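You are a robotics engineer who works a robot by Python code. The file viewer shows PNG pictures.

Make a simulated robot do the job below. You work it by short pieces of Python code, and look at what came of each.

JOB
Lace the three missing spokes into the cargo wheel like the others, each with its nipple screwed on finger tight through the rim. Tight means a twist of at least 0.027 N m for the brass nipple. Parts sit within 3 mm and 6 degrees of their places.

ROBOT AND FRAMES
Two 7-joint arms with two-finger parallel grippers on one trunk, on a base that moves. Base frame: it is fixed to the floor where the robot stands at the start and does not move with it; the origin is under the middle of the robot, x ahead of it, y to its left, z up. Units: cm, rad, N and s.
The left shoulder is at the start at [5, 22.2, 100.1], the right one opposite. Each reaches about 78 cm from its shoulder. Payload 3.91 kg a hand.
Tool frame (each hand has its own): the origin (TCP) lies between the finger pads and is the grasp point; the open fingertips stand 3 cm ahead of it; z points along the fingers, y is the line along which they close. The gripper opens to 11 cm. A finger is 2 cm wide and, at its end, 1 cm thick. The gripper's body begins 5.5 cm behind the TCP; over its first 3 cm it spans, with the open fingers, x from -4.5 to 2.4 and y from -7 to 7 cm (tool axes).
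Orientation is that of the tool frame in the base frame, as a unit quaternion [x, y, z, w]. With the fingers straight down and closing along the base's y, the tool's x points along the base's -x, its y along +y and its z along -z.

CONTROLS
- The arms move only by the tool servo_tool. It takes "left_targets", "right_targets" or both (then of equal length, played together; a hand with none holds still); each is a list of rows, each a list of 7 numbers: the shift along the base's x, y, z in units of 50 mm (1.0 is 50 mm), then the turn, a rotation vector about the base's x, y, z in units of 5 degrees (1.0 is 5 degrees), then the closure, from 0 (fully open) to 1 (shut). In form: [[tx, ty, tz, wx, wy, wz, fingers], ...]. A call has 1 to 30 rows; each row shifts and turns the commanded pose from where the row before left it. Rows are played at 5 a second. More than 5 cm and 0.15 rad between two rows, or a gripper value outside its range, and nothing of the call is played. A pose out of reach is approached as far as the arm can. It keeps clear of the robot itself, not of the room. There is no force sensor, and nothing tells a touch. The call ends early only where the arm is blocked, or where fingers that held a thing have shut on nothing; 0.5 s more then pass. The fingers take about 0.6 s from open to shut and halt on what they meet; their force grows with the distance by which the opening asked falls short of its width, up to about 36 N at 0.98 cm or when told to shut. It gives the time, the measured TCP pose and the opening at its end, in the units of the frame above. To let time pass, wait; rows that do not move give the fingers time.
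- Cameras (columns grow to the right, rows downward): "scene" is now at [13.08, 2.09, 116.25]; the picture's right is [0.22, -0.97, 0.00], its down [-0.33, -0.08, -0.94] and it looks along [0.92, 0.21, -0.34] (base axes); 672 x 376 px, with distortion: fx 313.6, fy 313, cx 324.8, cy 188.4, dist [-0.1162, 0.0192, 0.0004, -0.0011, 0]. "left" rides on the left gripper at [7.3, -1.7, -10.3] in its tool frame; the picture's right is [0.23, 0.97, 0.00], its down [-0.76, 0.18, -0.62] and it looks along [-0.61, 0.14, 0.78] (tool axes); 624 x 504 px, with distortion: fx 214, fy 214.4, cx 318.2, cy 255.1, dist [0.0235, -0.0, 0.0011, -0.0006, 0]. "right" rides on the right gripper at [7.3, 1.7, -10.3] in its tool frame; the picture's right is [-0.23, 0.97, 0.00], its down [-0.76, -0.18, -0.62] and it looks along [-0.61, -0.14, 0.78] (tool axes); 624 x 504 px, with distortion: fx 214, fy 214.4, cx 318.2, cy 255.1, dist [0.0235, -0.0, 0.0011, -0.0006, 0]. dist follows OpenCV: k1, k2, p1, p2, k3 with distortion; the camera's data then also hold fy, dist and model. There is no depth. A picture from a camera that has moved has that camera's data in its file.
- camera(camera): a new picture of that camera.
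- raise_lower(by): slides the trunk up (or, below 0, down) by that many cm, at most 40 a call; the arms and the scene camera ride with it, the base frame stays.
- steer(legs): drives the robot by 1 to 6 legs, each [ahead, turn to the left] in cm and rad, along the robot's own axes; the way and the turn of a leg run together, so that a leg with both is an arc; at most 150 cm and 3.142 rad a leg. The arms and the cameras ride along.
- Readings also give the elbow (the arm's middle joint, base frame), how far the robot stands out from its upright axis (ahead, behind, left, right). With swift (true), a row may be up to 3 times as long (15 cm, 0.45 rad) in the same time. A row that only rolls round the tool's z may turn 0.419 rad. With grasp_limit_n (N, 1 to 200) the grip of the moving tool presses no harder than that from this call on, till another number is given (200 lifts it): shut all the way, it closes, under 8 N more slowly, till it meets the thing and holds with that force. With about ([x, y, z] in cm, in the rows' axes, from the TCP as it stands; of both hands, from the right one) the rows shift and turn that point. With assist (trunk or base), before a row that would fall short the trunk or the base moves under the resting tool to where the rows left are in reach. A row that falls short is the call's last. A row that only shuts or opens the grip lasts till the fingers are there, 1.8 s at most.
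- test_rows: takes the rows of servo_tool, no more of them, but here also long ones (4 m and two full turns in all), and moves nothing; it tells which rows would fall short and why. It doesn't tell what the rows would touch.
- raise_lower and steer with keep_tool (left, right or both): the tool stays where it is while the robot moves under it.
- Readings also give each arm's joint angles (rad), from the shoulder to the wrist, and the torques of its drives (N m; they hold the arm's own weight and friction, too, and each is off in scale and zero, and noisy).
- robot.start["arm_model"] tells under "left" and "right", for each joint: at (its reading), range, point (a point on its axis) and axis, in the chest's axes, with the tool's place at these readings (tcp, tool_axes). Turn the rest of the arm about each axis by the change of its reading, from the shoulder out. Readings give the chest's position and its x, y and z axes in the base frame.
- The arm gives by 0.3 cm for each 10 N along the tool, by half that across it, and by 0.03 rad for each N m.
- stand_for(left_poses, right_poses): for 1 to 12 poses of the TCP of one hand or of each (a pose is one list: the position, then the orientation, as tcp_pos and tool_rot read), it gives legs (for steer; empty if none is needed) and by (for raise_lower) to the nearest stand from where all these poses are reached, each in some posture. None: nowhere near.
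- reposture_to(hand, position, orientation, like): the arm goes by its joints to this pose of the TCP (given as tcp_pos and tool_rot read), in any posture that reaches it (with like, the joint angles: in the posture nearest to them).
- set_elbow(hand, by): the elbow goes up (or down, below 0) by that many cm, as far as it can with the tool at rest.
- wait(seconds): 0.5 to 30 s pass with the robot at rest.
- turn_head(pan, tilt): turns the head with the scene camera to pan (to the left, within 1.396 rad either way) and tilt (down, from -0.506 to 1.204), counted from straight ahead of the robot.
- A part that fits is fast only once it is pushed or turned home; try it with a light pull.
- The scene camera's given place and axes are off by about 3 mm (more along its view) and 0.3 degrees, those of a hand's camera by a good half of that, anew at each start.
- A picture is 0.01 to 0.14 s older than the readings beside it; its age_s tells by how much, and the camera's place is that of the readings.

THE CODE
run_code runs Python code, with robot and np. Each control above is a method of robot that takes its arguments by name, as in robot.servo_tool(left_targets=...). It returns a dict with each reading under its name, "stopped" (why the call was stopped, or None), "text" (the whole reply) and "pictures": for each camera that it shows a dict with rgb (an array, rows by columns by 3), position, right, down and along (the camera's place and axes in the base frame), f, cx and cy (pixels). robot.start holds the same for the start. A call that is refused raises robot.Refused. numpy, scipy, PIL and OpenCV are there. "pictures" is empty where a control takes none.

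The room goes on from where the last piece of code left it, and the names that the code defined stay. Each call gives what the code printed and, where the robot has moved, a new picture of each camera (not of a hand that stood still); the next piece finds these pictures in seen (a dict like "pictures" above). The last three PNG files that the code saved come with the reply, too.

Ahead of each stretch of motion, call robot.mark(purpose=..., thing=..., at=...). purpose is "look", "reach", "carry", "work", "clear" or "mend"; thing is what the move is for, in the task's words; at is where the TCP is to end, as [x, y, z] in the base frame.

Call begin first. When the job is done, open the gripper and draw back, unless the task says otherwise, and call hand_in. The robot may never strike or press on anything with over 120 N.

Request:
begin()

```text
The code runs in /workdir/runs/start0.
clock: 0.0
left_tcp_pos: [39.1, 38.28, 99.93]
left_tool_rot: [0.0, 1.0, -0.001, 0.0]
left_grip_width: 10.99
left_joint angles: [-0.309, 2.136, 0.524, 1.676, 2.121, -1.655, 0.365]
left_joint torques: [7.3, 7.24, 5.15, -2.85, -0.02, 0.01, -0.03]
left_elbow: [11.74, 47.09, 115.77]
right_tcp_pos: [33.98, -3.28, 122.16]
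right_tool_rot: [0.0, 1.0, -0.001, 0.0]
right_grip_width: 10.99
right_joint angles: [2.74, 0.068, -2.018, 0.97, 2.709, -2.011, 0.892]
right_joint torques: [7.57, 2.87, 2.02, -4.12, -0.03, -0.15, -0.02]
right_elbow: [17.77, -22.9, 127.05]
trunk travel left (down, up): [-24.3, 24.0]
robot x, y, heading: [0.03, 0.25, 0.001]
stands out: [43.6, 29.3, 53.9, 29.8]
chest position: [-0.01, 0.02, 100.0]
chest axes: [[1.0, 0.0, 0.0], [0.0, 1.0, 0.0], [0.0, 0.0, 1.0]]
head pan, tilt: [0.225, 0.344]
at 0 s; pictures: scene, right, left
```

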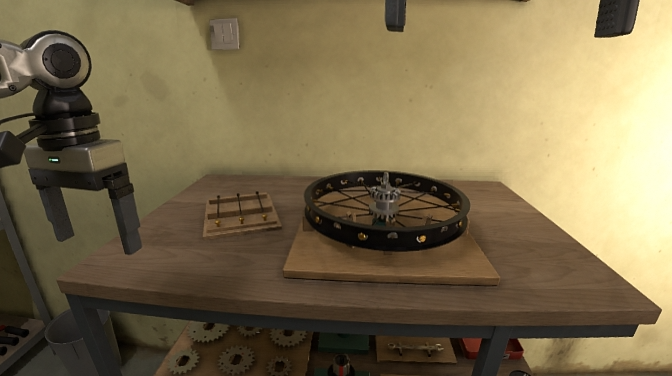

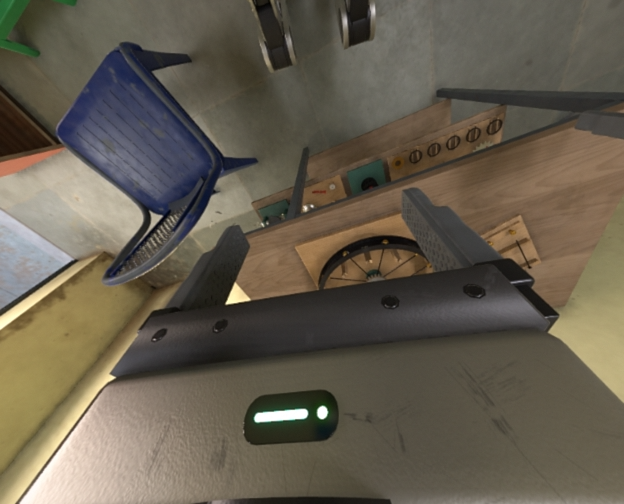

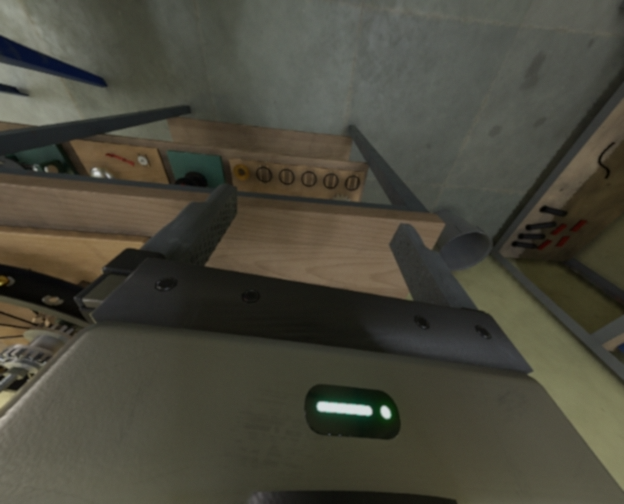

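```python
import cv2, json
from PIL import Image
print(robot.start.keys())
print(robot.start['text'])
for k,v in robot.start['pictures'].items():
    print(k,{kk:vv for kk,vv in v.items() if kk!='rgb'})
print(json.dumps(robot.start['arm_model'],default=str))
def zoom(rgb,box,s,name):
    x0,y0,x1,y1=box
    im=Image.fromarray(rgb[y0:y1,x0:x1]).resize(((x1-x0)*s,(y1-y0)*s),Image.LANCZOS)
    im.save(name)
sc=robot.start['pictures']['scene']
zoom(sc['rgb'],(280,150,510,300),6,'a.png')
zoom(sc['rgb'],(190,175,300,250),10,'b.png')
```

```text
dict_keys(['stopped', 'text', 'clock', 'left_tcp_pos', 'left_tool_rot', 'left_grip_width', 'left_joint angles', 'left_joint torques', 'left_elbow', 'right_tcp_pos', 'right_tool_rot', 'right_grip_width', 'right_joint angles', 'right_joint torques', 'right_elbow', 'trunk travel left (down, up)', 'robot x, y, heading', 'stands out', 'chest position', 'chest axes', 'head pan, tilt', 'pictures', 'arm_model'])
clock: 0.0
left_tcp_pos: [39.1, 38.28, 99.93]
left_tool_rot: [0.0, 1.0, -0.001, 0.0]
left_grip_width: 10.99
left_joint angles: [-0.309, 2.136, 0.524, 1.676, 2.121, -1.655, 0.365]
left_joint torques: [7.3, 7.24, 5.15, -2.85, -0.02, 0.01, -0.03]
left_elbow: [11.74, 47.09, 115.77]
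right_tcp_pos: [33.98, -3.28, 122.16]
right_tool_rot: [0.0, 1.0, -0.001, 0.0]
right_grip_width: 10.99
right_joint angles: [2.74, 0.068, -2.018, 0.97, 2.709, -2.011, 0.892]
right_joint torques: [7.57, 2.87, 2.02, -4.12, -0.03, -0.15, -0.02]
right_elbow: [17.77, -22.9, 127.05]
trunk travel left (down, up): [-24.3, 24.0]
robot x, y, heading: [0.03, 0.25, 0.001]
stands out: [43.6, 29.3, 53.9, 29.8]
chest position: [-0.01, 0.02, 100.0]
chest axes: [[1.0, 0.0, 0.0], [0.0, 1.0, 0.0], [0.0, 0.0, 1.0]]
head pan, tilt: [0.225, 0.344]
scene {'position': array([ 13.08,   2.09, 116.25]), 'right': array([ 0.2238, -0.9746,  0.    ]), 'down': array([-0.3292, -0.0756, -0.9412]), 'along': array([ 0.9174,  0.2107, -0.3378]), 'f': 313.6, 'cx': 324.8, 'cy': 188.4, 'fy': 313.0, 'dist': array([-0.1162,  0.0192,  0.0004, -0.0011,  0.    ]), 'model': 'radial', 'age_s': 0.029}
right {'position': array([ 26.73,  -1.7 , 132.52]), 'right': array([0.2279, 0.9737, 0.0026]), 'down': array([ 0.761 , -0.1798,  0.6233]), 'along': array([ 0.6074, -0.14  , -0.782 ]), 'f': 214.0, 'cx': 318.2, 'cy': 255.1, 'fy': 214.4, 'dist': array([ 0.0235, -0.    ,  0.0011, -0.0006,  0.    ]), 'model': 'radial', 'age_s': 0.032}
left {'position': array([ 31.86,  36.42, 110.28]), 'right': array([-2.285e-01,  9.735e-01, -2.000e-04]), 'down': array([0.7615, 0.1789, 0.6229]), 'along': array([ 0.6065,  0.1421, -0.7823]), 'f': 214.0, 'cx': 318.2, 'cy': 255.1, 'fy': 214.4, 'dist': array([ 0.0235, -0.    ,  0.0011, -0.0006,  0.    ]), 'model': 'radial', 'age_s': 0.033}
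{"left": {"at": [-0.3098, 2.13593, 0.52395, 1.67621, 2.12127, -1.65457, 0.36512], "range": [[-1.15192, 2.96706], [-0.40143, 2.56563], [-2.56563, 2.56563], [0.03491, 2.51327], [-2.86234, 2.86234], [-2.00713, 2.00713], [-3.00197, 3.00197]], "point": [[5.0, 15.78, 0.0], [5.0, 22.22, 0.0], [6.46, 29.76, 4.55], [11.77, 46.82, 15.46], [20.87, 45.17, 17.27], [39.1, 38.21, 18.92], [39.11, 38.21, 13.42]], "axis": [[0.0, -1.0, 0.0], [0.9524, 0.0, -0.3049], [-0.1633, -0.8445, -0.5101], [0.2536, 0.4637, -0.8489], [-0.931, 0.3553, -0.084], [-0.3565, -0.9343, -0.0007], [-0.0006, -0.0005, 1.0]], "slides": [false, false, false, false, false, false, false], "tcp": [39.12, 38.22, -0.08], "tool_axes": [[-1.0, -0.0006, -0.0006], [-0.0006, 1.0, 0.0005], [0.0006, 0.0005, -1.0]]}, "right": {"at": [2.73982, 0.06824, -2.0169, 0.97058, 2.70823, -2.00992, 0.89274], "range": [[-1.15192, 2.96706], [-0.40143, 2.56563], [-2.56563, 2.56563], [0.03491, 2.51327], [-2.86234, 2.86234], [-2.00713, 2.00713], [-3.00197, 3.00197]], "point": [[5.0, -15.78, 0.0], [5.0, -22.22, 0.0], [8.48, -22.83, 8.2], [17.45, -22.45, 27.1], [22.85, -17.09, 32.67], [33.97, -3.3, 41.02], [33.98, -3.29, 35.52]], "axis": [[0.0, -1.0, 0.0], [0.9204, 0.0, -0.391], [0.3901, -0.0681, 0.9182], [-0.8189, 0.4304, 0.3798], [0.5678, 0.7043, 0.4262], [0.7785, -0.6277, 0.0], [0.0007, 0.0008, -1.0]], "slides": [false, false, false, false, false, false, false], "tcp": [33.99, -3.28, 22.02], "tool_axes": [[-1.0, 0.0004, -0.0007], [0.0004, 1.0, 0.0008], [0.0007, 0.0008, -1.0]]}}
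at 0 s; pictures: a.png, b.png
```

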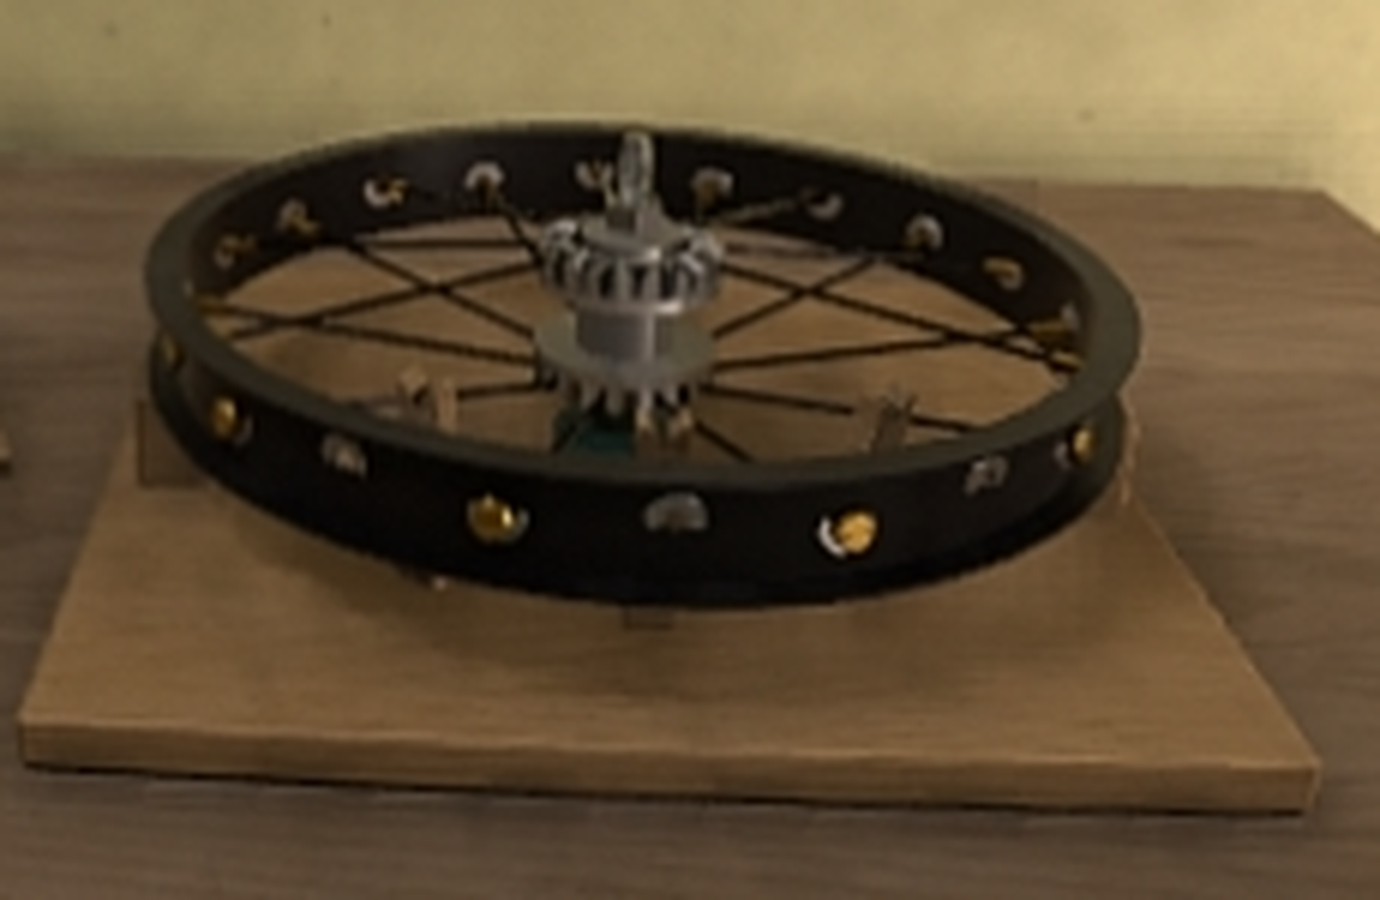

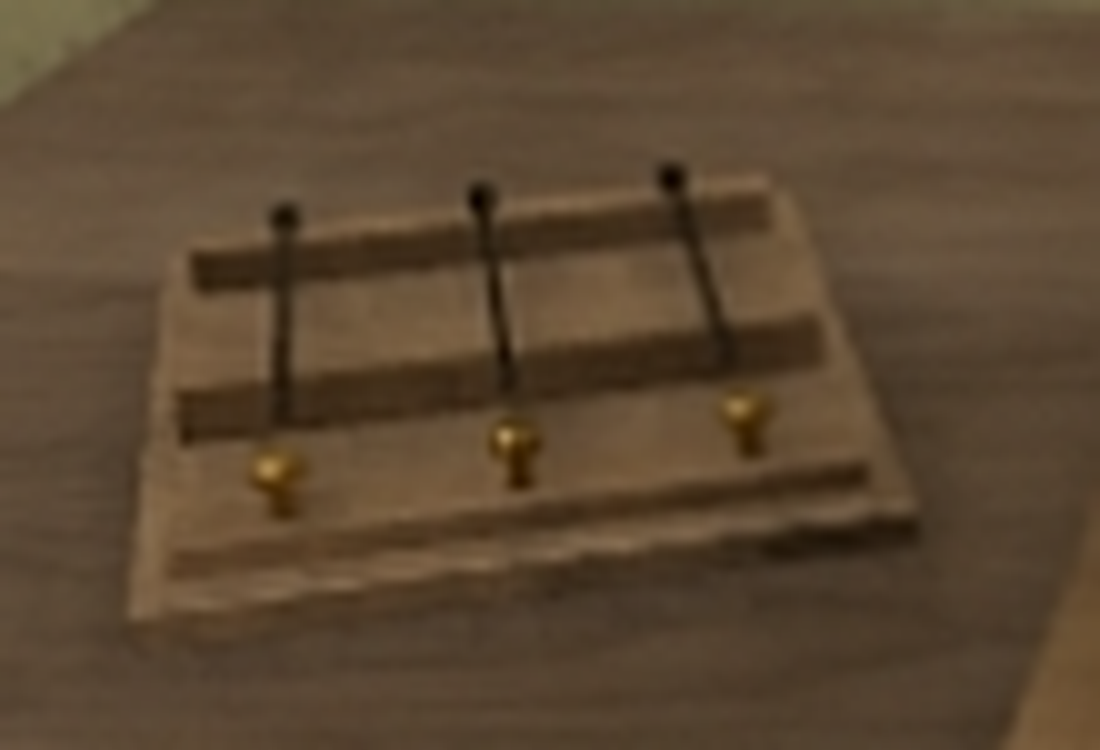

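```python
from scipy.spatial.transform import Rotation as Rot
from scipy.optimize import least_squares
from PIL import ImageDraw
def Kmat(c): return np.array([[c['f'],0,c['cx']],[0,c['fy'],c['cy']],[0,0,1.]])
def Rcam(c):
    R=np.array([c['right'],c['down'],c['along']],float)
    u,s,vt=np.linalg.svd(R); return u@vt
def proj(c,P):
    P=np.atleast_2d(np.array(P,float))
    q=(P-c['position'])@Rcam(c).T
    x=q[:,0]/q[:,2]; y=q[:,1]/q[:,2]
    k1,k2,p1,p2,k3=c['dist']; r2=x*x+y*y
    d=1+k1*r2+k2*r2**2+k3*r2**3
    xd=x*d+2*p1*x*y+p2*(r2+2*x*x); yd=y*d+p1*(r2+2*y*y)+2*p2*x*y
    return np.stack([c['f']*xd+c['cx'],c['fy']*yd+c['cy']],1)
def ray(c,uv):
    uv=np.array(uv,float).reshape(-1,1,2)
    n=cv2.undistortPointsIter(uv,Kmat(c),np.array(c['dist'],float),None,None,(cv2.TERM_CRITERIA_COUNT|cv2.TERM_CRITERIA_EPS,50,1e-9)).reshape(-1,2)
    d=np.c_[n,np.ones(len(n))]@Rcam(c)
    return d/np.linalg.norm(d,axis=1,keepdims=True)
def onz(c,uv,z):
    d=ray(c,uv); t=(z-c['position'][2])/d[:,2]
    return c['position']+d*t[:,None]
def tri(obs):
    A=np.zeros((3,3));b=np.zeros(3)
    for c,uv in obs:
        d=ray(c,uv)[0]; M=np.eye(3)-np.outer(d,d); A+=M; b+=M@c['position']
    P=np.linalg.solve(A,b)
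    return P,[np.round(proj(c,P)[0]-uv,1) for c,uv in obs]
def snap(name,n=8):
    acc=[];cs=[]
    for i in range(n):
        c=robot.camera(camera=name)['pictures'][name]; acc.append(c['rgb'].astype(np.float32)); cs.append(c)
    c=dict(cs[-1]); c['rgbf']=np.mean(acc,0); c['rgb']=np.clip(c['rgbf']+.5,0,255).astype(np.uint8)
    c['position']=np.mean([x['position'] for x in cs],0)
    return c
def view(c,box,s,name,pts=None,lines=None,gamma=1.0,grid=True,gain=1.0):
    x0,y0,x1,y1=[int(v) for v in box]
    H,W=c['rgb'].shape[:2]; x0=max(0,x0);y0=max(0,y0);x1=min(W,x1);y1=min(H,y1)
    a=c.get('rgbf',c['rgb']).astype(np.float32)[y0:y1,x0:x1]
    a=cv2.resize(a,None,fx=s,fy=s,interpolation=cv2.INTER_CUBIC)
    a=255*np.clip(gain*a/255,0,1)**gamma
    im=Image.fromarray(a.astype(np.uint8)); d=ImageDraw.Draw(im)
    f=lambda u,v:((u-x0+.5)*s-.5,(v-y0+.5)*s-.5)
    if grid:
        st=10 if s>=5 else (20 if s>=3 else 50)
        for u in range((x0//st+1)*st,x1,st):
            X,_=f(u,0); d.line([(X,0),(X,8)],fill=(0,255,255)); d.text((X+2,8),str(u),fill=(0,255,255))
        for v in range((y0//st+1)*st,y1,st):
            _,Y=f(0,v); d.line([(0,Y),(8,Y)],fill=(0,255,255)); d.text((10,Y-5),str(v),fill=(0,255,255))
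    if pts is not None:
        for u,v in proj(c,pts):
            X,Y=f(u,v); d.ellipse([X-2,Y-2,X+2,Y+2],outline=(255,0,0))
    if lines is not None:
        for L in lines:
            d.line([f(u,v) for u,v in proj(c,L)],fill=(0,255,0),width=1)
    im.save(name)
    return lambda X,Y:np.array([(X+.5)/s-.5+x0,(Y+.5)/s-.5+y0])
S0=snap('scene',12);R0=snap('right',12);L0=snap('left',12)
fa=view(S0,(270,155,510,300),6,'a.png',gamma=.7)
fb=view(R0,(280,190,560,310),5,'b.png',gamma=.7)
fc=view(L0,(0,220,160,420),5,'c.png',gamma=.7)
r=robot.camera(camera='scene');print(r['text'])
```

```text
taken
at 0 s; pictures: a.png, b.png, c.png
```

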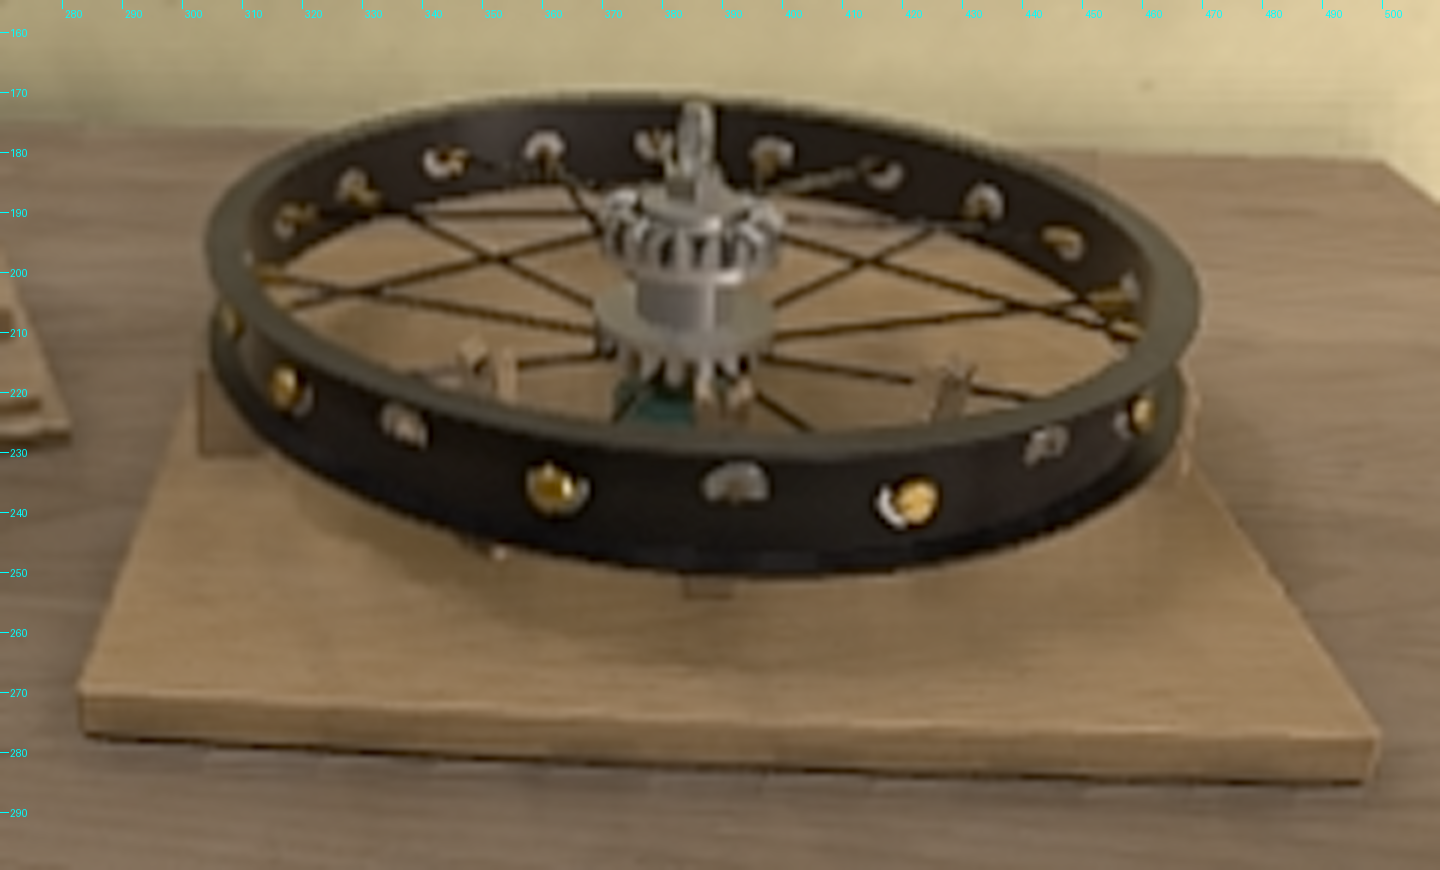

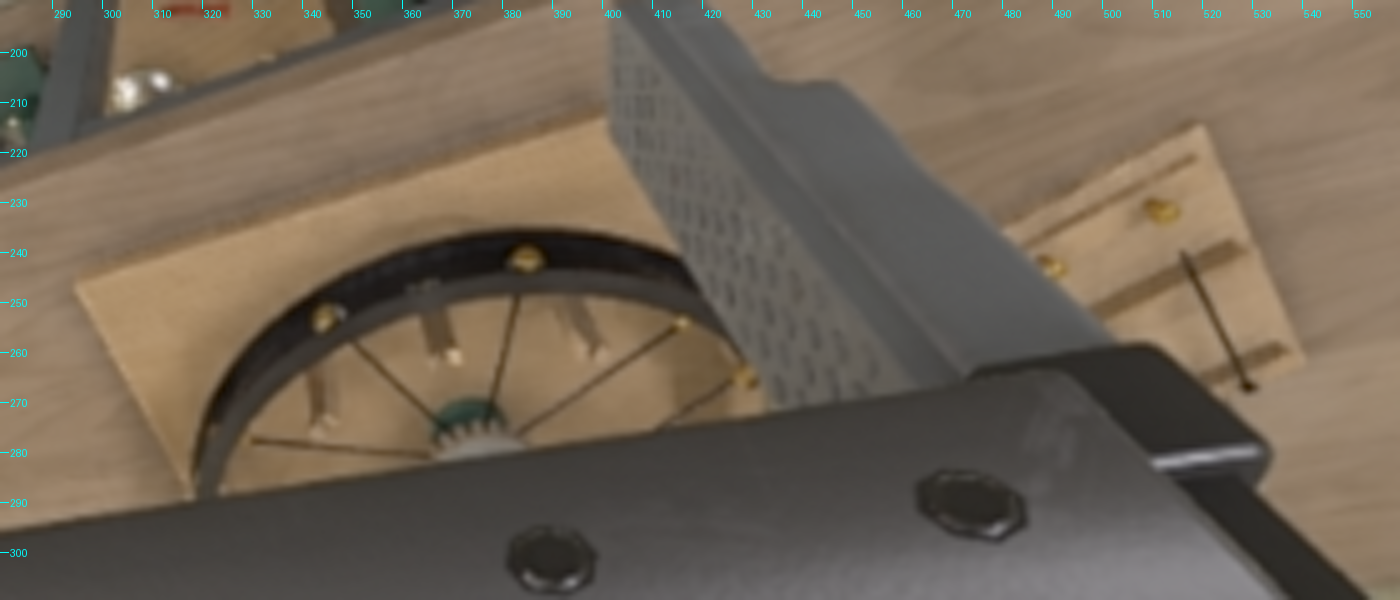

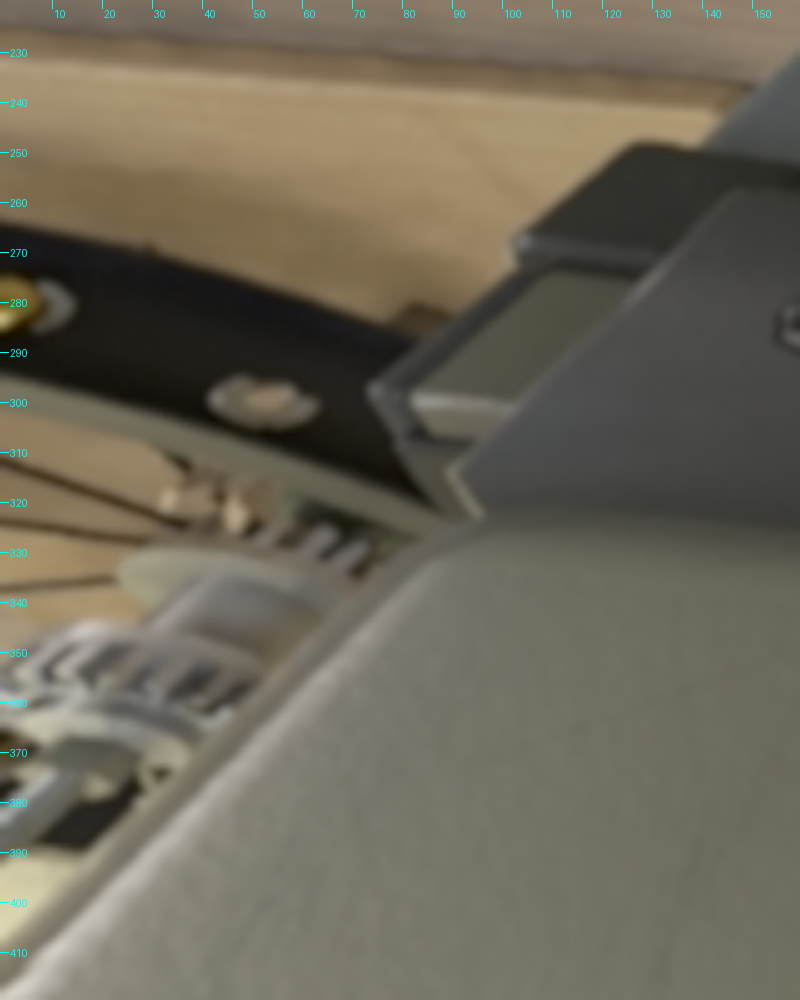

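```python
np.set_printoptions(precision=2,suppress=True,linewidth=160)
print('board corner R',tri([(S0,fa(1379,733)),(R0,fb(77,288))]))
print('nip A',tri([(S0,fa(918,499)),(R0,fb(324,319))]))
print('nip B',tri([(S0,fa(548,486)),(R0,fb(526,258))]))
print('hole L',tri([(S0,fa(404,428)),(L0,fc(265,399))]))
print('tray nip',tri([(S0,[190+27.6-.5,175+47-.5]),(R0,fb(1165,211))]))
print('tray nip2',tri([(S0,[190+51.5-.5,175+43.8-.5]),(R0,fb(1051,268))]))
print('spoke head',tri([(S0,[190+28.4-.5,175+21.6-.5]),(R0,fb(1248,386))]))
print('tray corner',tri([(S0,[190+13-.5,175+62-.5]),(R0,fb(1200,125))]))
fa2=view(S0,(190,180,295,245),13,'a.png',gamma=.7)
```

```text
board corner R (array([ 57.69, -15.44,  87.39]), [array([-2.4, -0.6]), array([-1.4, -0.1])])
nip A (array([58.64, -2.97, 92.53]), [array([-1.9, -0.5]), array([-1.3, -0. ])])
nip B (array([57.3 ,  6.57, 92.53]), [array([-1.2, -0.4]), array([-0.9,  0. ])])
hole L (array([58.85, 10.55, 93.  ]), [array([ 0. , -0.1]), array([ 0.1, -0.2])])
tray nip (array([65.05, 37.38, 87.97]), [array([-1.1, -0.5]), array([-1.5,  0.2])])
tray nip2 (array([67.29, 32.92, 88.17]), [array([-0.9, -0.4]), array([-1.1,  0.1])])
spoke head (array([78.42, 45.17, 87.97]), [array([-0.9, -0.4]), array([-1.3,  0. ])])
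tray corner (array([62.  , 39.32, 85.77]), [array([-1.3, -0.5]), array([-1.7,  0.3])])
at 0 s; pictures: a.png
```

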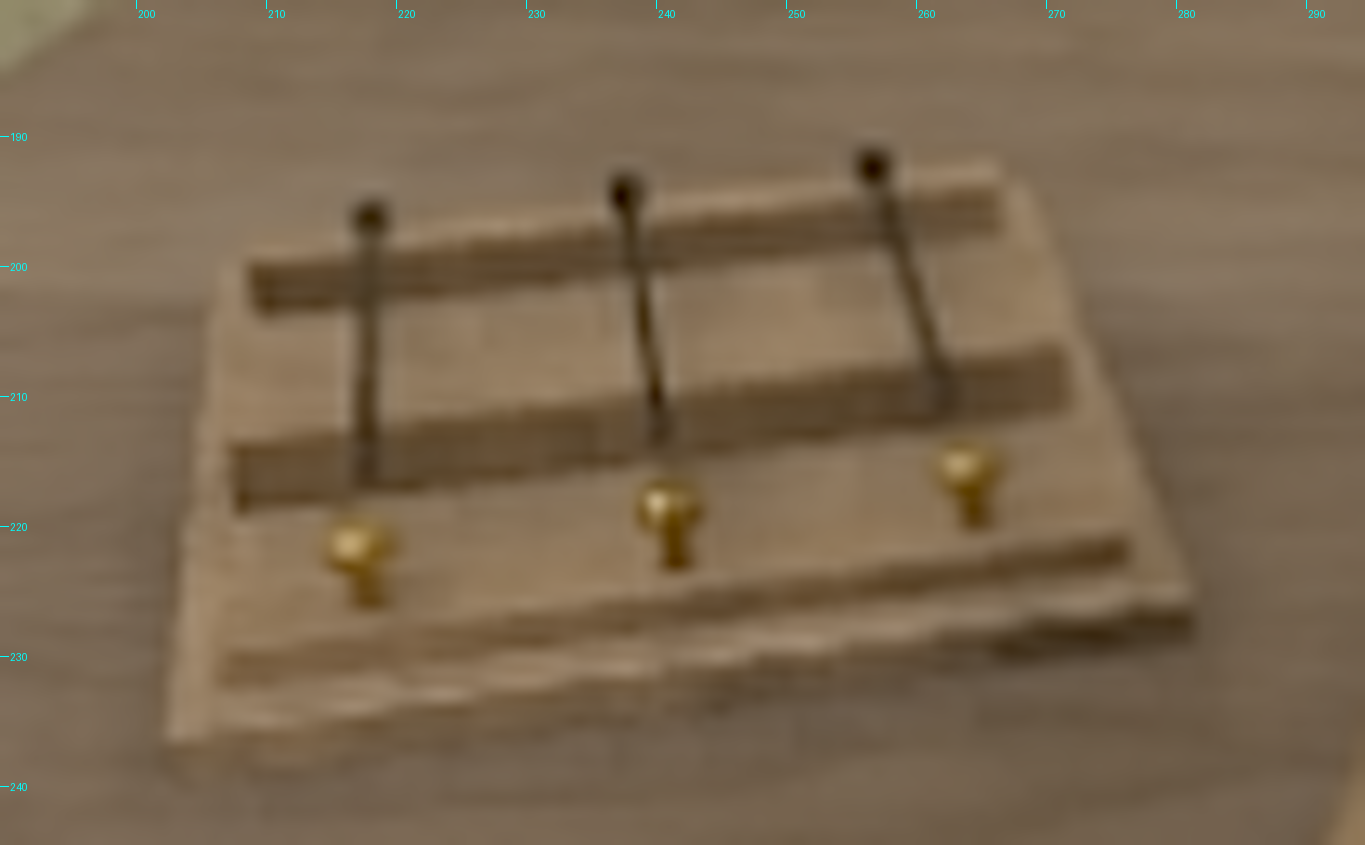

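```python
f1=view(S0,(30,160,672,376),2,'a.png',gamma=.7)
f2=view(L0,(0,90,500,330),3,'b.png',gamma=.7)
f3=view(R0,(200,0,624,320),3,'c.png',gamma=.7)
for z in (84.5,85,85.5): print(z,onz(S0,[(57,281),(660,310),(207,175),(502,182)],z))
print(onz(S0,[fa(80,690),fa(1379,733)],86.8))
pts=[fa(206,245),fa(1200,300),fa(680,92),fa(760,459),fa(400,402),fa(1050,418),fa(400,127),fa(1000,148)]
for z in (94,94.5,95):
    P=onz(S0,pts,z)
    r=least_squares(lambda p:np.hypot(P[:,0]-p[0],P[:,1]-p[1])-p[2],[74,4,17]);print(z,r.x,r.fun)
```

```text
84.5 [[ 42.59  56.43  84.5 ]
 [ 56.52 -41.4   84.5 ]
 [103.62  64.76  84.5 ]
 [118.66 -34.03  84.5 ]]
85 [[ 42.13  55.58  85.  ]
 [ 55.84 -40.71  85.  ]
 [102.19  63.78  85.  ]
 [116.99 -33.46  85.  ]]
85.5 [[ 41.66  54.72  85.5 ]
 [ 55.15 -40.03  85.5 ]
 [100.77  62.79  85.5 ]
 [115.33 -32.89  85.5 ]]
[[ 53.46  18.33  86.8 ]
 [ 58.5  -16.15  86.8 ]]
94 [73.37  3.27 16.3 ] [ 0.21 -0.23  0.71  0.18  0.4  -0.45 -1.02  0.18]
94.5 [72.01  3.25 15.93] [ 0.21 -0.22  0.7   0.17  0.4  -0.44 -1.    0.18]
95 [70.66  3.22 15.56] [ 0.2  -0.22  0.68  0.17  0.39 -0.43 -0.97  0.18]
at 0 s; pictures: a.png, b.png, c.png
```

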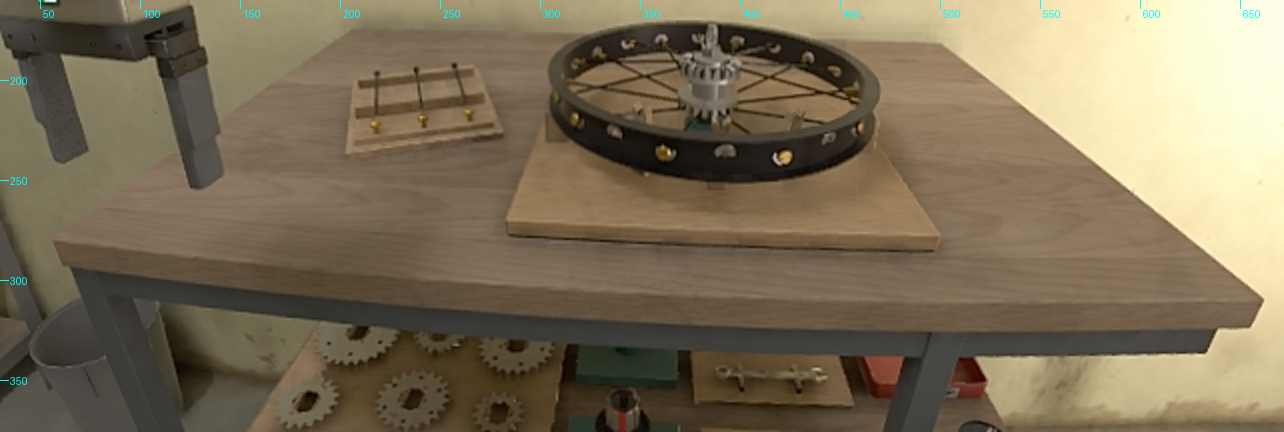

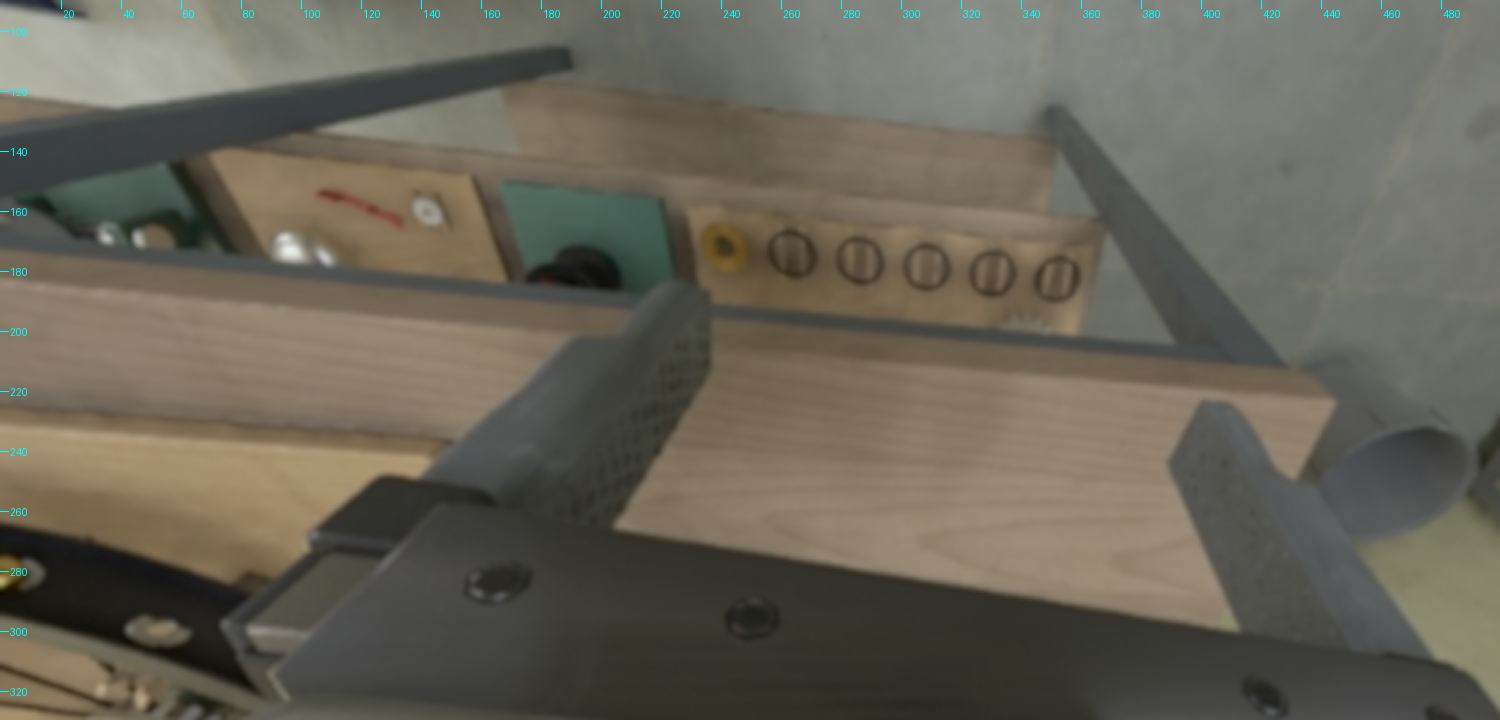

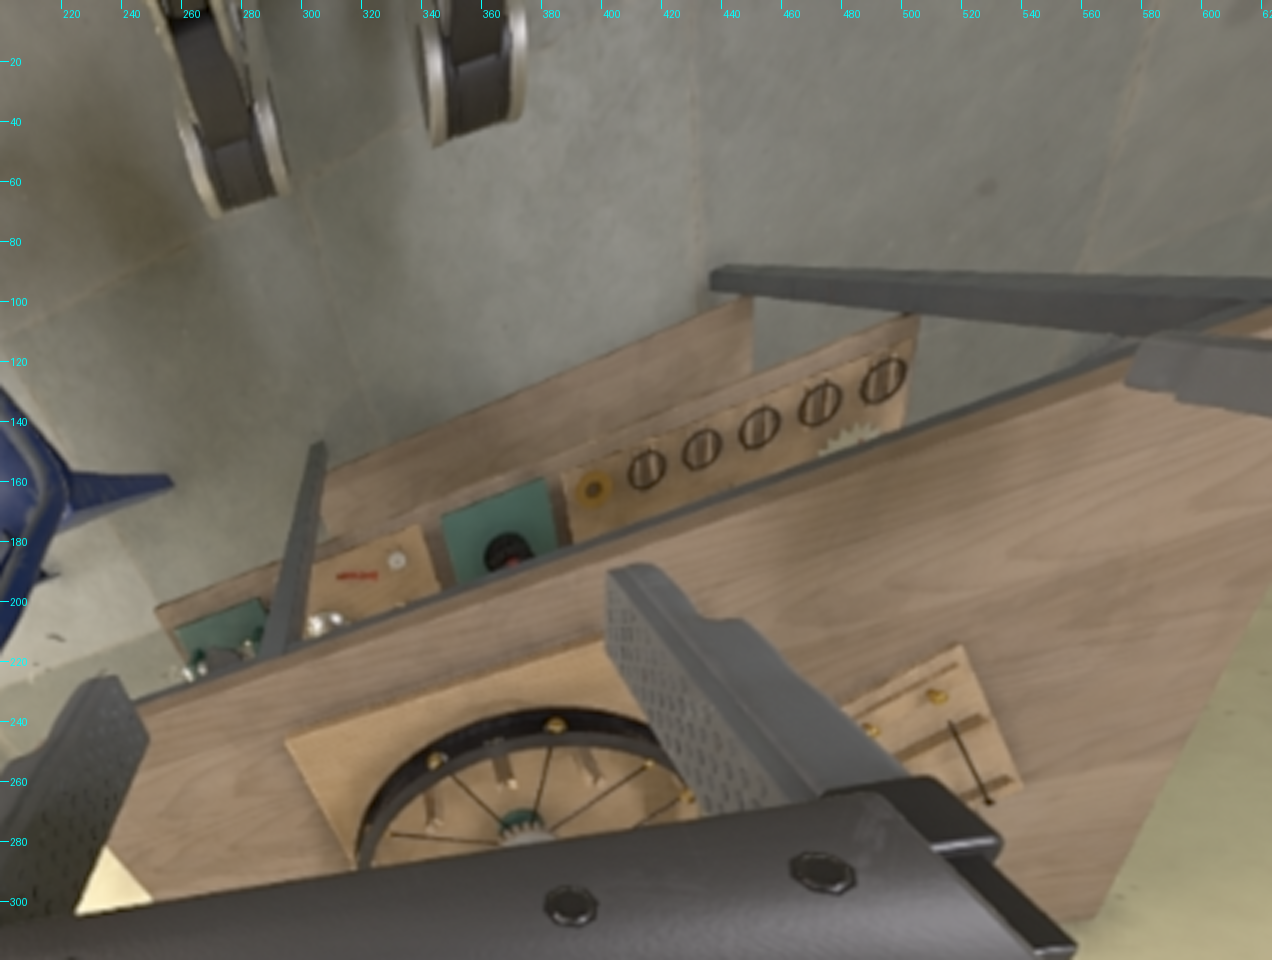

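```python
AM=robot.start['arm_model']
def fk(hand,q,full=False):
    m=AM[hand]; R=np.eye(3); t=np.zeros(3); pts=[];axs=[]
    for i in range(7):
        a=np.array(m['axis'][i]);a=a/np.linalg.norm(a); p=np.array(m['point'][i])
        pts.append(R@p+t);axs.append(R@a)
        Ri=Rot.from_rotvec(a*(q[i]-m['at'][i])).as_matrix()
        t=R@(p-Ri@p)+t; R=R@Ri
    P=R@np.array(m['tcp'])+t; Rt=R@np.array(m['tool_axes']).T
    return (P,Rt,np.array(pts),np.array(axs)) if full else (P,Rt)
def ik(hand,P,Rt,q0,it=100):
    q=np.array(q0,float); lo,hi=np.array(AM[hand]['range']).T
    for k in range(it):
        p,R,pts,axs=fk(hand,q,True)
        e=np.r_[(P-p)/20,Rot.from_matrix(Rt@R.T).as_rotvec()]
        if np.linalg.norm(e)<1e-4: break
        J=np.vstack([np.cross(axs,p-pts).T/20,axs.T])
        dq=J.T@np.linalg.solve(J@J.T+1e-3*np.eye(6),e)
        dq*=min(1,.3/np.abs(dq).max())
        q=np.clip(q+dq,lo+.02,hi-.02)
    return q,np.linalg.norm(e)
def Rz(a): return Rot.from_rotvec([0,0,a]).as_matrix()
def unit(v): v=np.array(v,float); return v/np.linalg.norm(v)
def frame(z,x):
    z=unit(z); x=np.array(x,float); x=unit(x-z*(x@z)); return np.array([x,np.cross(z,x),z]).T
def quat(R): return Rot.from_matrix(R).as_quat().tolist()
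def pose(P,R): return [float(v) for v in P]+quat(R)
C=np.array([72.5,3.3,93])
D=np.radians
def outdir(a): return np.array([np.cos(D(a)),np.sin(D(a)),0])
sp=[pose([74+2.2*i,43-4.5*i,90.5],frame([0,0,-1],-outdir(27))) for i in range(3)]
pl=[pose(C+7*outdir(a)+[0,0,4],frame([0,0,-1],outdir(a))) for a in (151.5,187.5,223.5)]
npk=[pose([65+2.2*i,37.4-4.5*i,91],frame([0,0,-1],-outdir(27))) for i in range(3)]
scw=[pose(C+18.5*outdir(a)+[0,0,-.5],frame(-outdir(a)+[0,0,.14],[0,0,1])) for a in (151.5,187.5,223.5)]
for n,kw in dict(sp=dict(left_poses=sp+pl),npk=dict(left_poses=npk),s01=dict(left_poses=npk+scw[:2]),all=dict(left_poses=npk+scw),r=dict(right_poses=npk[2:]+scw[2:]),every=dict(left_poses=sp+pl+npk+scw)).items():
    print(n,robot.stand_for(**kw)['text'])
print(onz(R0,[f3(250,205),f3(478,133)],10))
print(tri([(L0,f2(570,58)),(R0,f3(318,443))]),tri([(L0,f2(1055,106)),(R0,f3(712,277))]))
print('shelf',tri([(L0,f2(1103,218)),(R0,f3(918,315))]))
print('table corner',tri([(L0,f2(1335,401)),(S0,f1(55,242))]))
```

```text
sp legs: [[0.0, 0.464], [16.77, 0.0], [0.0, -0.988]]
by: 10.0
npk legs: [[15.0, 0.0], [0.0, -0.262]]
by: 0.0
s01 legs: [[15.0, 0.0], [0.0, -0.262]]
by: 10.0
all legs: [[15.0, 0.0], [0.0, -0.262]]
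by: 10.0
r legs: [[0.0, 0.983], [27.04, 0.0], [0.0, -0.459]]
by: 0.0
every legs: [[0.0, 0.785], [21.21, 0.0], [0.0, -1.833]]
by: 20.0
[[ 18.97 -14.96  10.  ]
 [ 19.2   17.44  10.  ]]
(array([ 53.01, -14.72,  -0.97]), [array([-0. , -0.7]), array([0.1, 0.5])]) (array([43.1 , 53.65,  1.46]), [array([-0.7,  1.7]), array([ 0.3, -1.8])])
shelf (array([44.77, 52.19, 52.69]), [array([-0.7,  2.1]), array([ 0.4, -2.1])])
table corner (array([42.63, 56.68, 84.41]), [array([-0.9,  0.6]), array([-0.8,  0.3])])
at 0 s; pictures: scene
```

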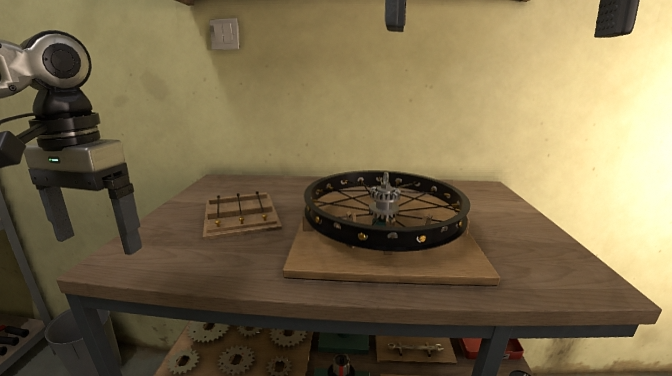

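```python
rng=np.random.default_rng(0)
def tochest(base,P,R):
    x,y,h,z=base; Rb=Rz(h); return Rb.T@(np.array(P)-[x,y,z]),Rb.T@R
def best(hand,base,ps,n=6):
    P,R=tochest(base,ps[:3],Rot.from_quat(ps[3:]).as_matrix())
    lo,hi=np.array(AM[hand]['range']).T; b=(-1,None)
    sh=np.array(AM[hand]['point'][1]); d=np.linalg.norm(P-19*R[:,2]-sh)
    if d>59.5: return (-1,None),d
    for k in range(n):
        q,e=ik(hand,P,R,rng.uniform(lo,hi)*.7,40)
        if e<1e-3:
            m=np.minimum(q-lo,hi-q)[:6].min()
            if m>b[0]: b=(m,q)
    return b,d
import time;t=time.time()
for base in [(20,0,0,110),(20,0,-.25,110),(22,3,.14,110),(22,3,-.1,110),(22,3,-.3,110),(15,0,-.26,110),(15,0,-.26,102),(15,0,0,105)]:
    o=[best('left',base,p) for p in sp+pl+npk+scw]
    print(base,np.array([x[0][0] for x in o]),np.array([x[1] for x in o]).round(0))
print(time.time()-t)
print(fk('left',np.zeros(7),True))
```

```text
(20, 0, 0, 110) [ 0.33  0.29  0.29  0.02  0.02  0.07  0.02  0.27  0.57  0.11  0.36 -1.  ] [53. 54. 55. 45. 46. 49. 43. 44. 45. 25. 33. 53.]
(20, 0, -0.25, 110) [ 0.52  0.36  0.18  0.13  0.15  0.26  0.64  0.33  0.02 -1.    0.31 -1.  ] [49. 49. 50. 39. 40. 43. 39. 39. 40. 22. 30. 50.]
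(22, 3, 0.14, 110) [ 0.54  0.57  0.34 -1.    0.34  0.24  0.27  0.04 -1.    0.15  0.09 -1.  ] [53. 54. 55. 47. 48. 52. 43. 44. 46. 26. 36. 56.]
(22, 3, -0.1, 110) [-1.    0.28  0.09 -1.    0.02  0.28  0.27  0.35  0.33  0.04  0.2  -1.  ] [48. 49. 50. 42. 43. 47. 38. 39. 40. 23. 34. 54.]
(22, 3, -0.3, 110) [ 0.45  0.47  0.36  0.37  0.02  0.02  0.51  0.53  0.54 -1.    0.18 -1.  ] [45. 46. 46. 37. 39. 42. 35. 35. 36. 21. 32. 51.]
(15, 0, -0.26, 110) [0.37 0.47 0.17 0.02 0.19 0.16 0.35 0.37 0.25 0.1  0.16 0.02] [54. 54. 55. 43. 44. 48. 43. 44. 45. 25. 31. 51.]
(15, 0, -0.26, 102) [ 0.34  0.4   0.07 -1.   -1.    0.06  0.38  0.42  0.02 -1.    0.18  0.02] [54. 54. 55. 45. 46. 49. 44. 44. 45. 19. 27. 49.]
(15, 0, 0, 105) [ 0.19  0.16 -1.    0.02 -1.    0.07  0.41 -1.    0.15  0.11  0.39 -1.  ] [58. 59. 60. 50. 51. 54. 48. 49. 50. 25. 32. 54.]
4.193334102630615
(array([  5.02,  22.22, -77.56]), array([[-1., -0., -0.],
       [-0.,  1., -0.],
       [ 0., -0., -1.]]), array([[  5.  ,  15.78,   0.  ],
       [  5.  ,  22.22,   0.  ],
       [  5.  ,  22.22,  -8.93],
       [  7.  ,  22.22, -29.77],
       [  5.01,  22.22, -38.98],
       [  5.01,  22.21, -58.56],
       [  5.02,  22.21, -64.06]]), array([[ 0., -1.,  0.],
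       [ 1.,  0., -0.],
       [ 0., -0.,  1.],
       [ 0., -1., -0.],
       [ 0., -0.,  1.],
       [ 0., -1., -0.],
       [ 0.,  0.,  1.]]))
at 0 s; pictures: none, as the robot has not moved
```

```python
robot.mark(purpose='reach',thing='spokes on the tray and the cargo wheel',at=[60,38.3,110])
r=robot.raise_lower(by=10)
r=robot.steer(legs=[[21,0]]);print(r['text'])
robot.mark(purpose='look',thing='cargo wheel',at=r['left_tcp_pos'])
r=robot.turn_head(pan=0.25,tilt=0.72);print(r['text'])
st=r
S1=snap('scene',12)
```

```text
clock: 3.7
left_tcp_pos: [60.33, 38.23, 110.02]
left_tool_rot: [0.0, 1.0, -0.001, 0.0]
left_grip_width: 10.99
left_joint angles: [-0.311, 2.135, 0.524, 1.677, 2.121, -1.655, 0.367]
left_joint torques: [7.57, 7.09, 4.84, -2.77, 0.05, 0.06, 0.01]
left_elbow: [32.81, 46.58, 125.67]
right_tcp_pos: [55.19, -3.27, 132.02]
right_tool_rot: [0.0, 1.0, -0.001, 0.0]
right_grip_width: 10.99
right_joint angles: [2.742, 0.068, -2.021, 0.974, 2.712, -2.007, 0.892]
right_joint torques: [7.52, 3.3, 2.01, -4.04, -0.02, -0.16, -0.05]
right_elbow: [38.42, -22.66, 137.3]
trunk travel left (down, up): [-34.3, 13.9]
robot x, y, heading: [20.95, -0.07, -0.001]
stands out: [43.6, 29.3, 53.9, 29.8]
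chest position: [21.15, -0.1, 110.17]
chest axes: [[1.0, -0.0001, -0.0003], [0.0001, 1.0, 0.0], [0.0003, 0.0, 1.0]]
head pan, tilt: [0.225, 0.344]
clock: 5.0
left_tcp_pos: [60.36, 38.23, 110.03]
left_tool_rot: [0.0, 1.0, -0.001, 0.0]
left_grip_width: 10.99
left_joint angles: [-0.311, 2.135, 0.524, 1.677, 2.121, -1.655, 0.367]
left_joint torques: [7.25, 7.56, 4.92, -2.85, -0.03, 0.03, -0.02]
left_elbow: [32.81, 46.58, 125.67]
right_tcp_pos: [55.22, -3.29, 132.04]
right_tool_rot: [0.0, 1.0, 0.0, 0.0]
right_grip_width: 10.99
right_joint angles: [2.742, 0.068, -2.021, 0.974, 2.712, -2.007, 0.892]
right_joint torques: [7.44, 2.85, 2.06, -4.07, -0.04, -0.15, -0.01]
right_elbow: [38.32, -22.44, 137.34]
trunk travel left (down, up): [-34.3, 13.9]
robot x, y, heading: [21.1, 0.07, -0.004]
stands out: [43.6, 29.3, 53.9, 29.9]
chest position: [21.18, -0.1, 110.17]
chest axes: [[1.0, 0.0, 0.0], [0.0, 1.0, 0.0], [0.0, 0.0, 1.0]]
head pan, tilt: [0.25, 0.721]
at 5 s; pictures: scene, right, left
```

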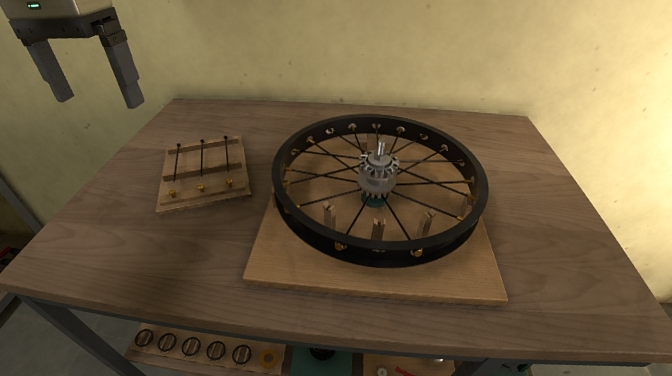

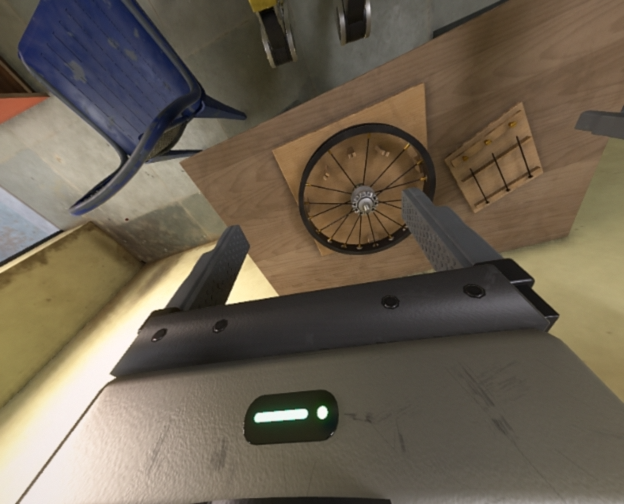

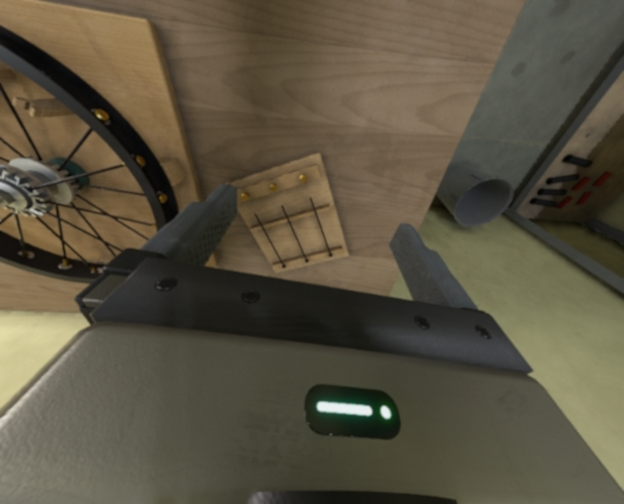

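```python
R1=snap('right',12);L1=snap('left',12)
fa=view(S1,(265,110,495,275),6,'a.png',gamma=.7)
fb=view(L1,(0,20,190,290),5,'b.png',gamma=.7)
fc=view(R1,(290,115,445,260),8,'c.png',gamma=.7)
for c in (S1,R1,L1): print(c['position'])
```

```text
[ 33.33   2.08 122.91]
[ 47.88  -1.73 142.34]
[ 52.96  36.51 120.26]
at 5 s; pictures: a.png, b.png, c.png
```

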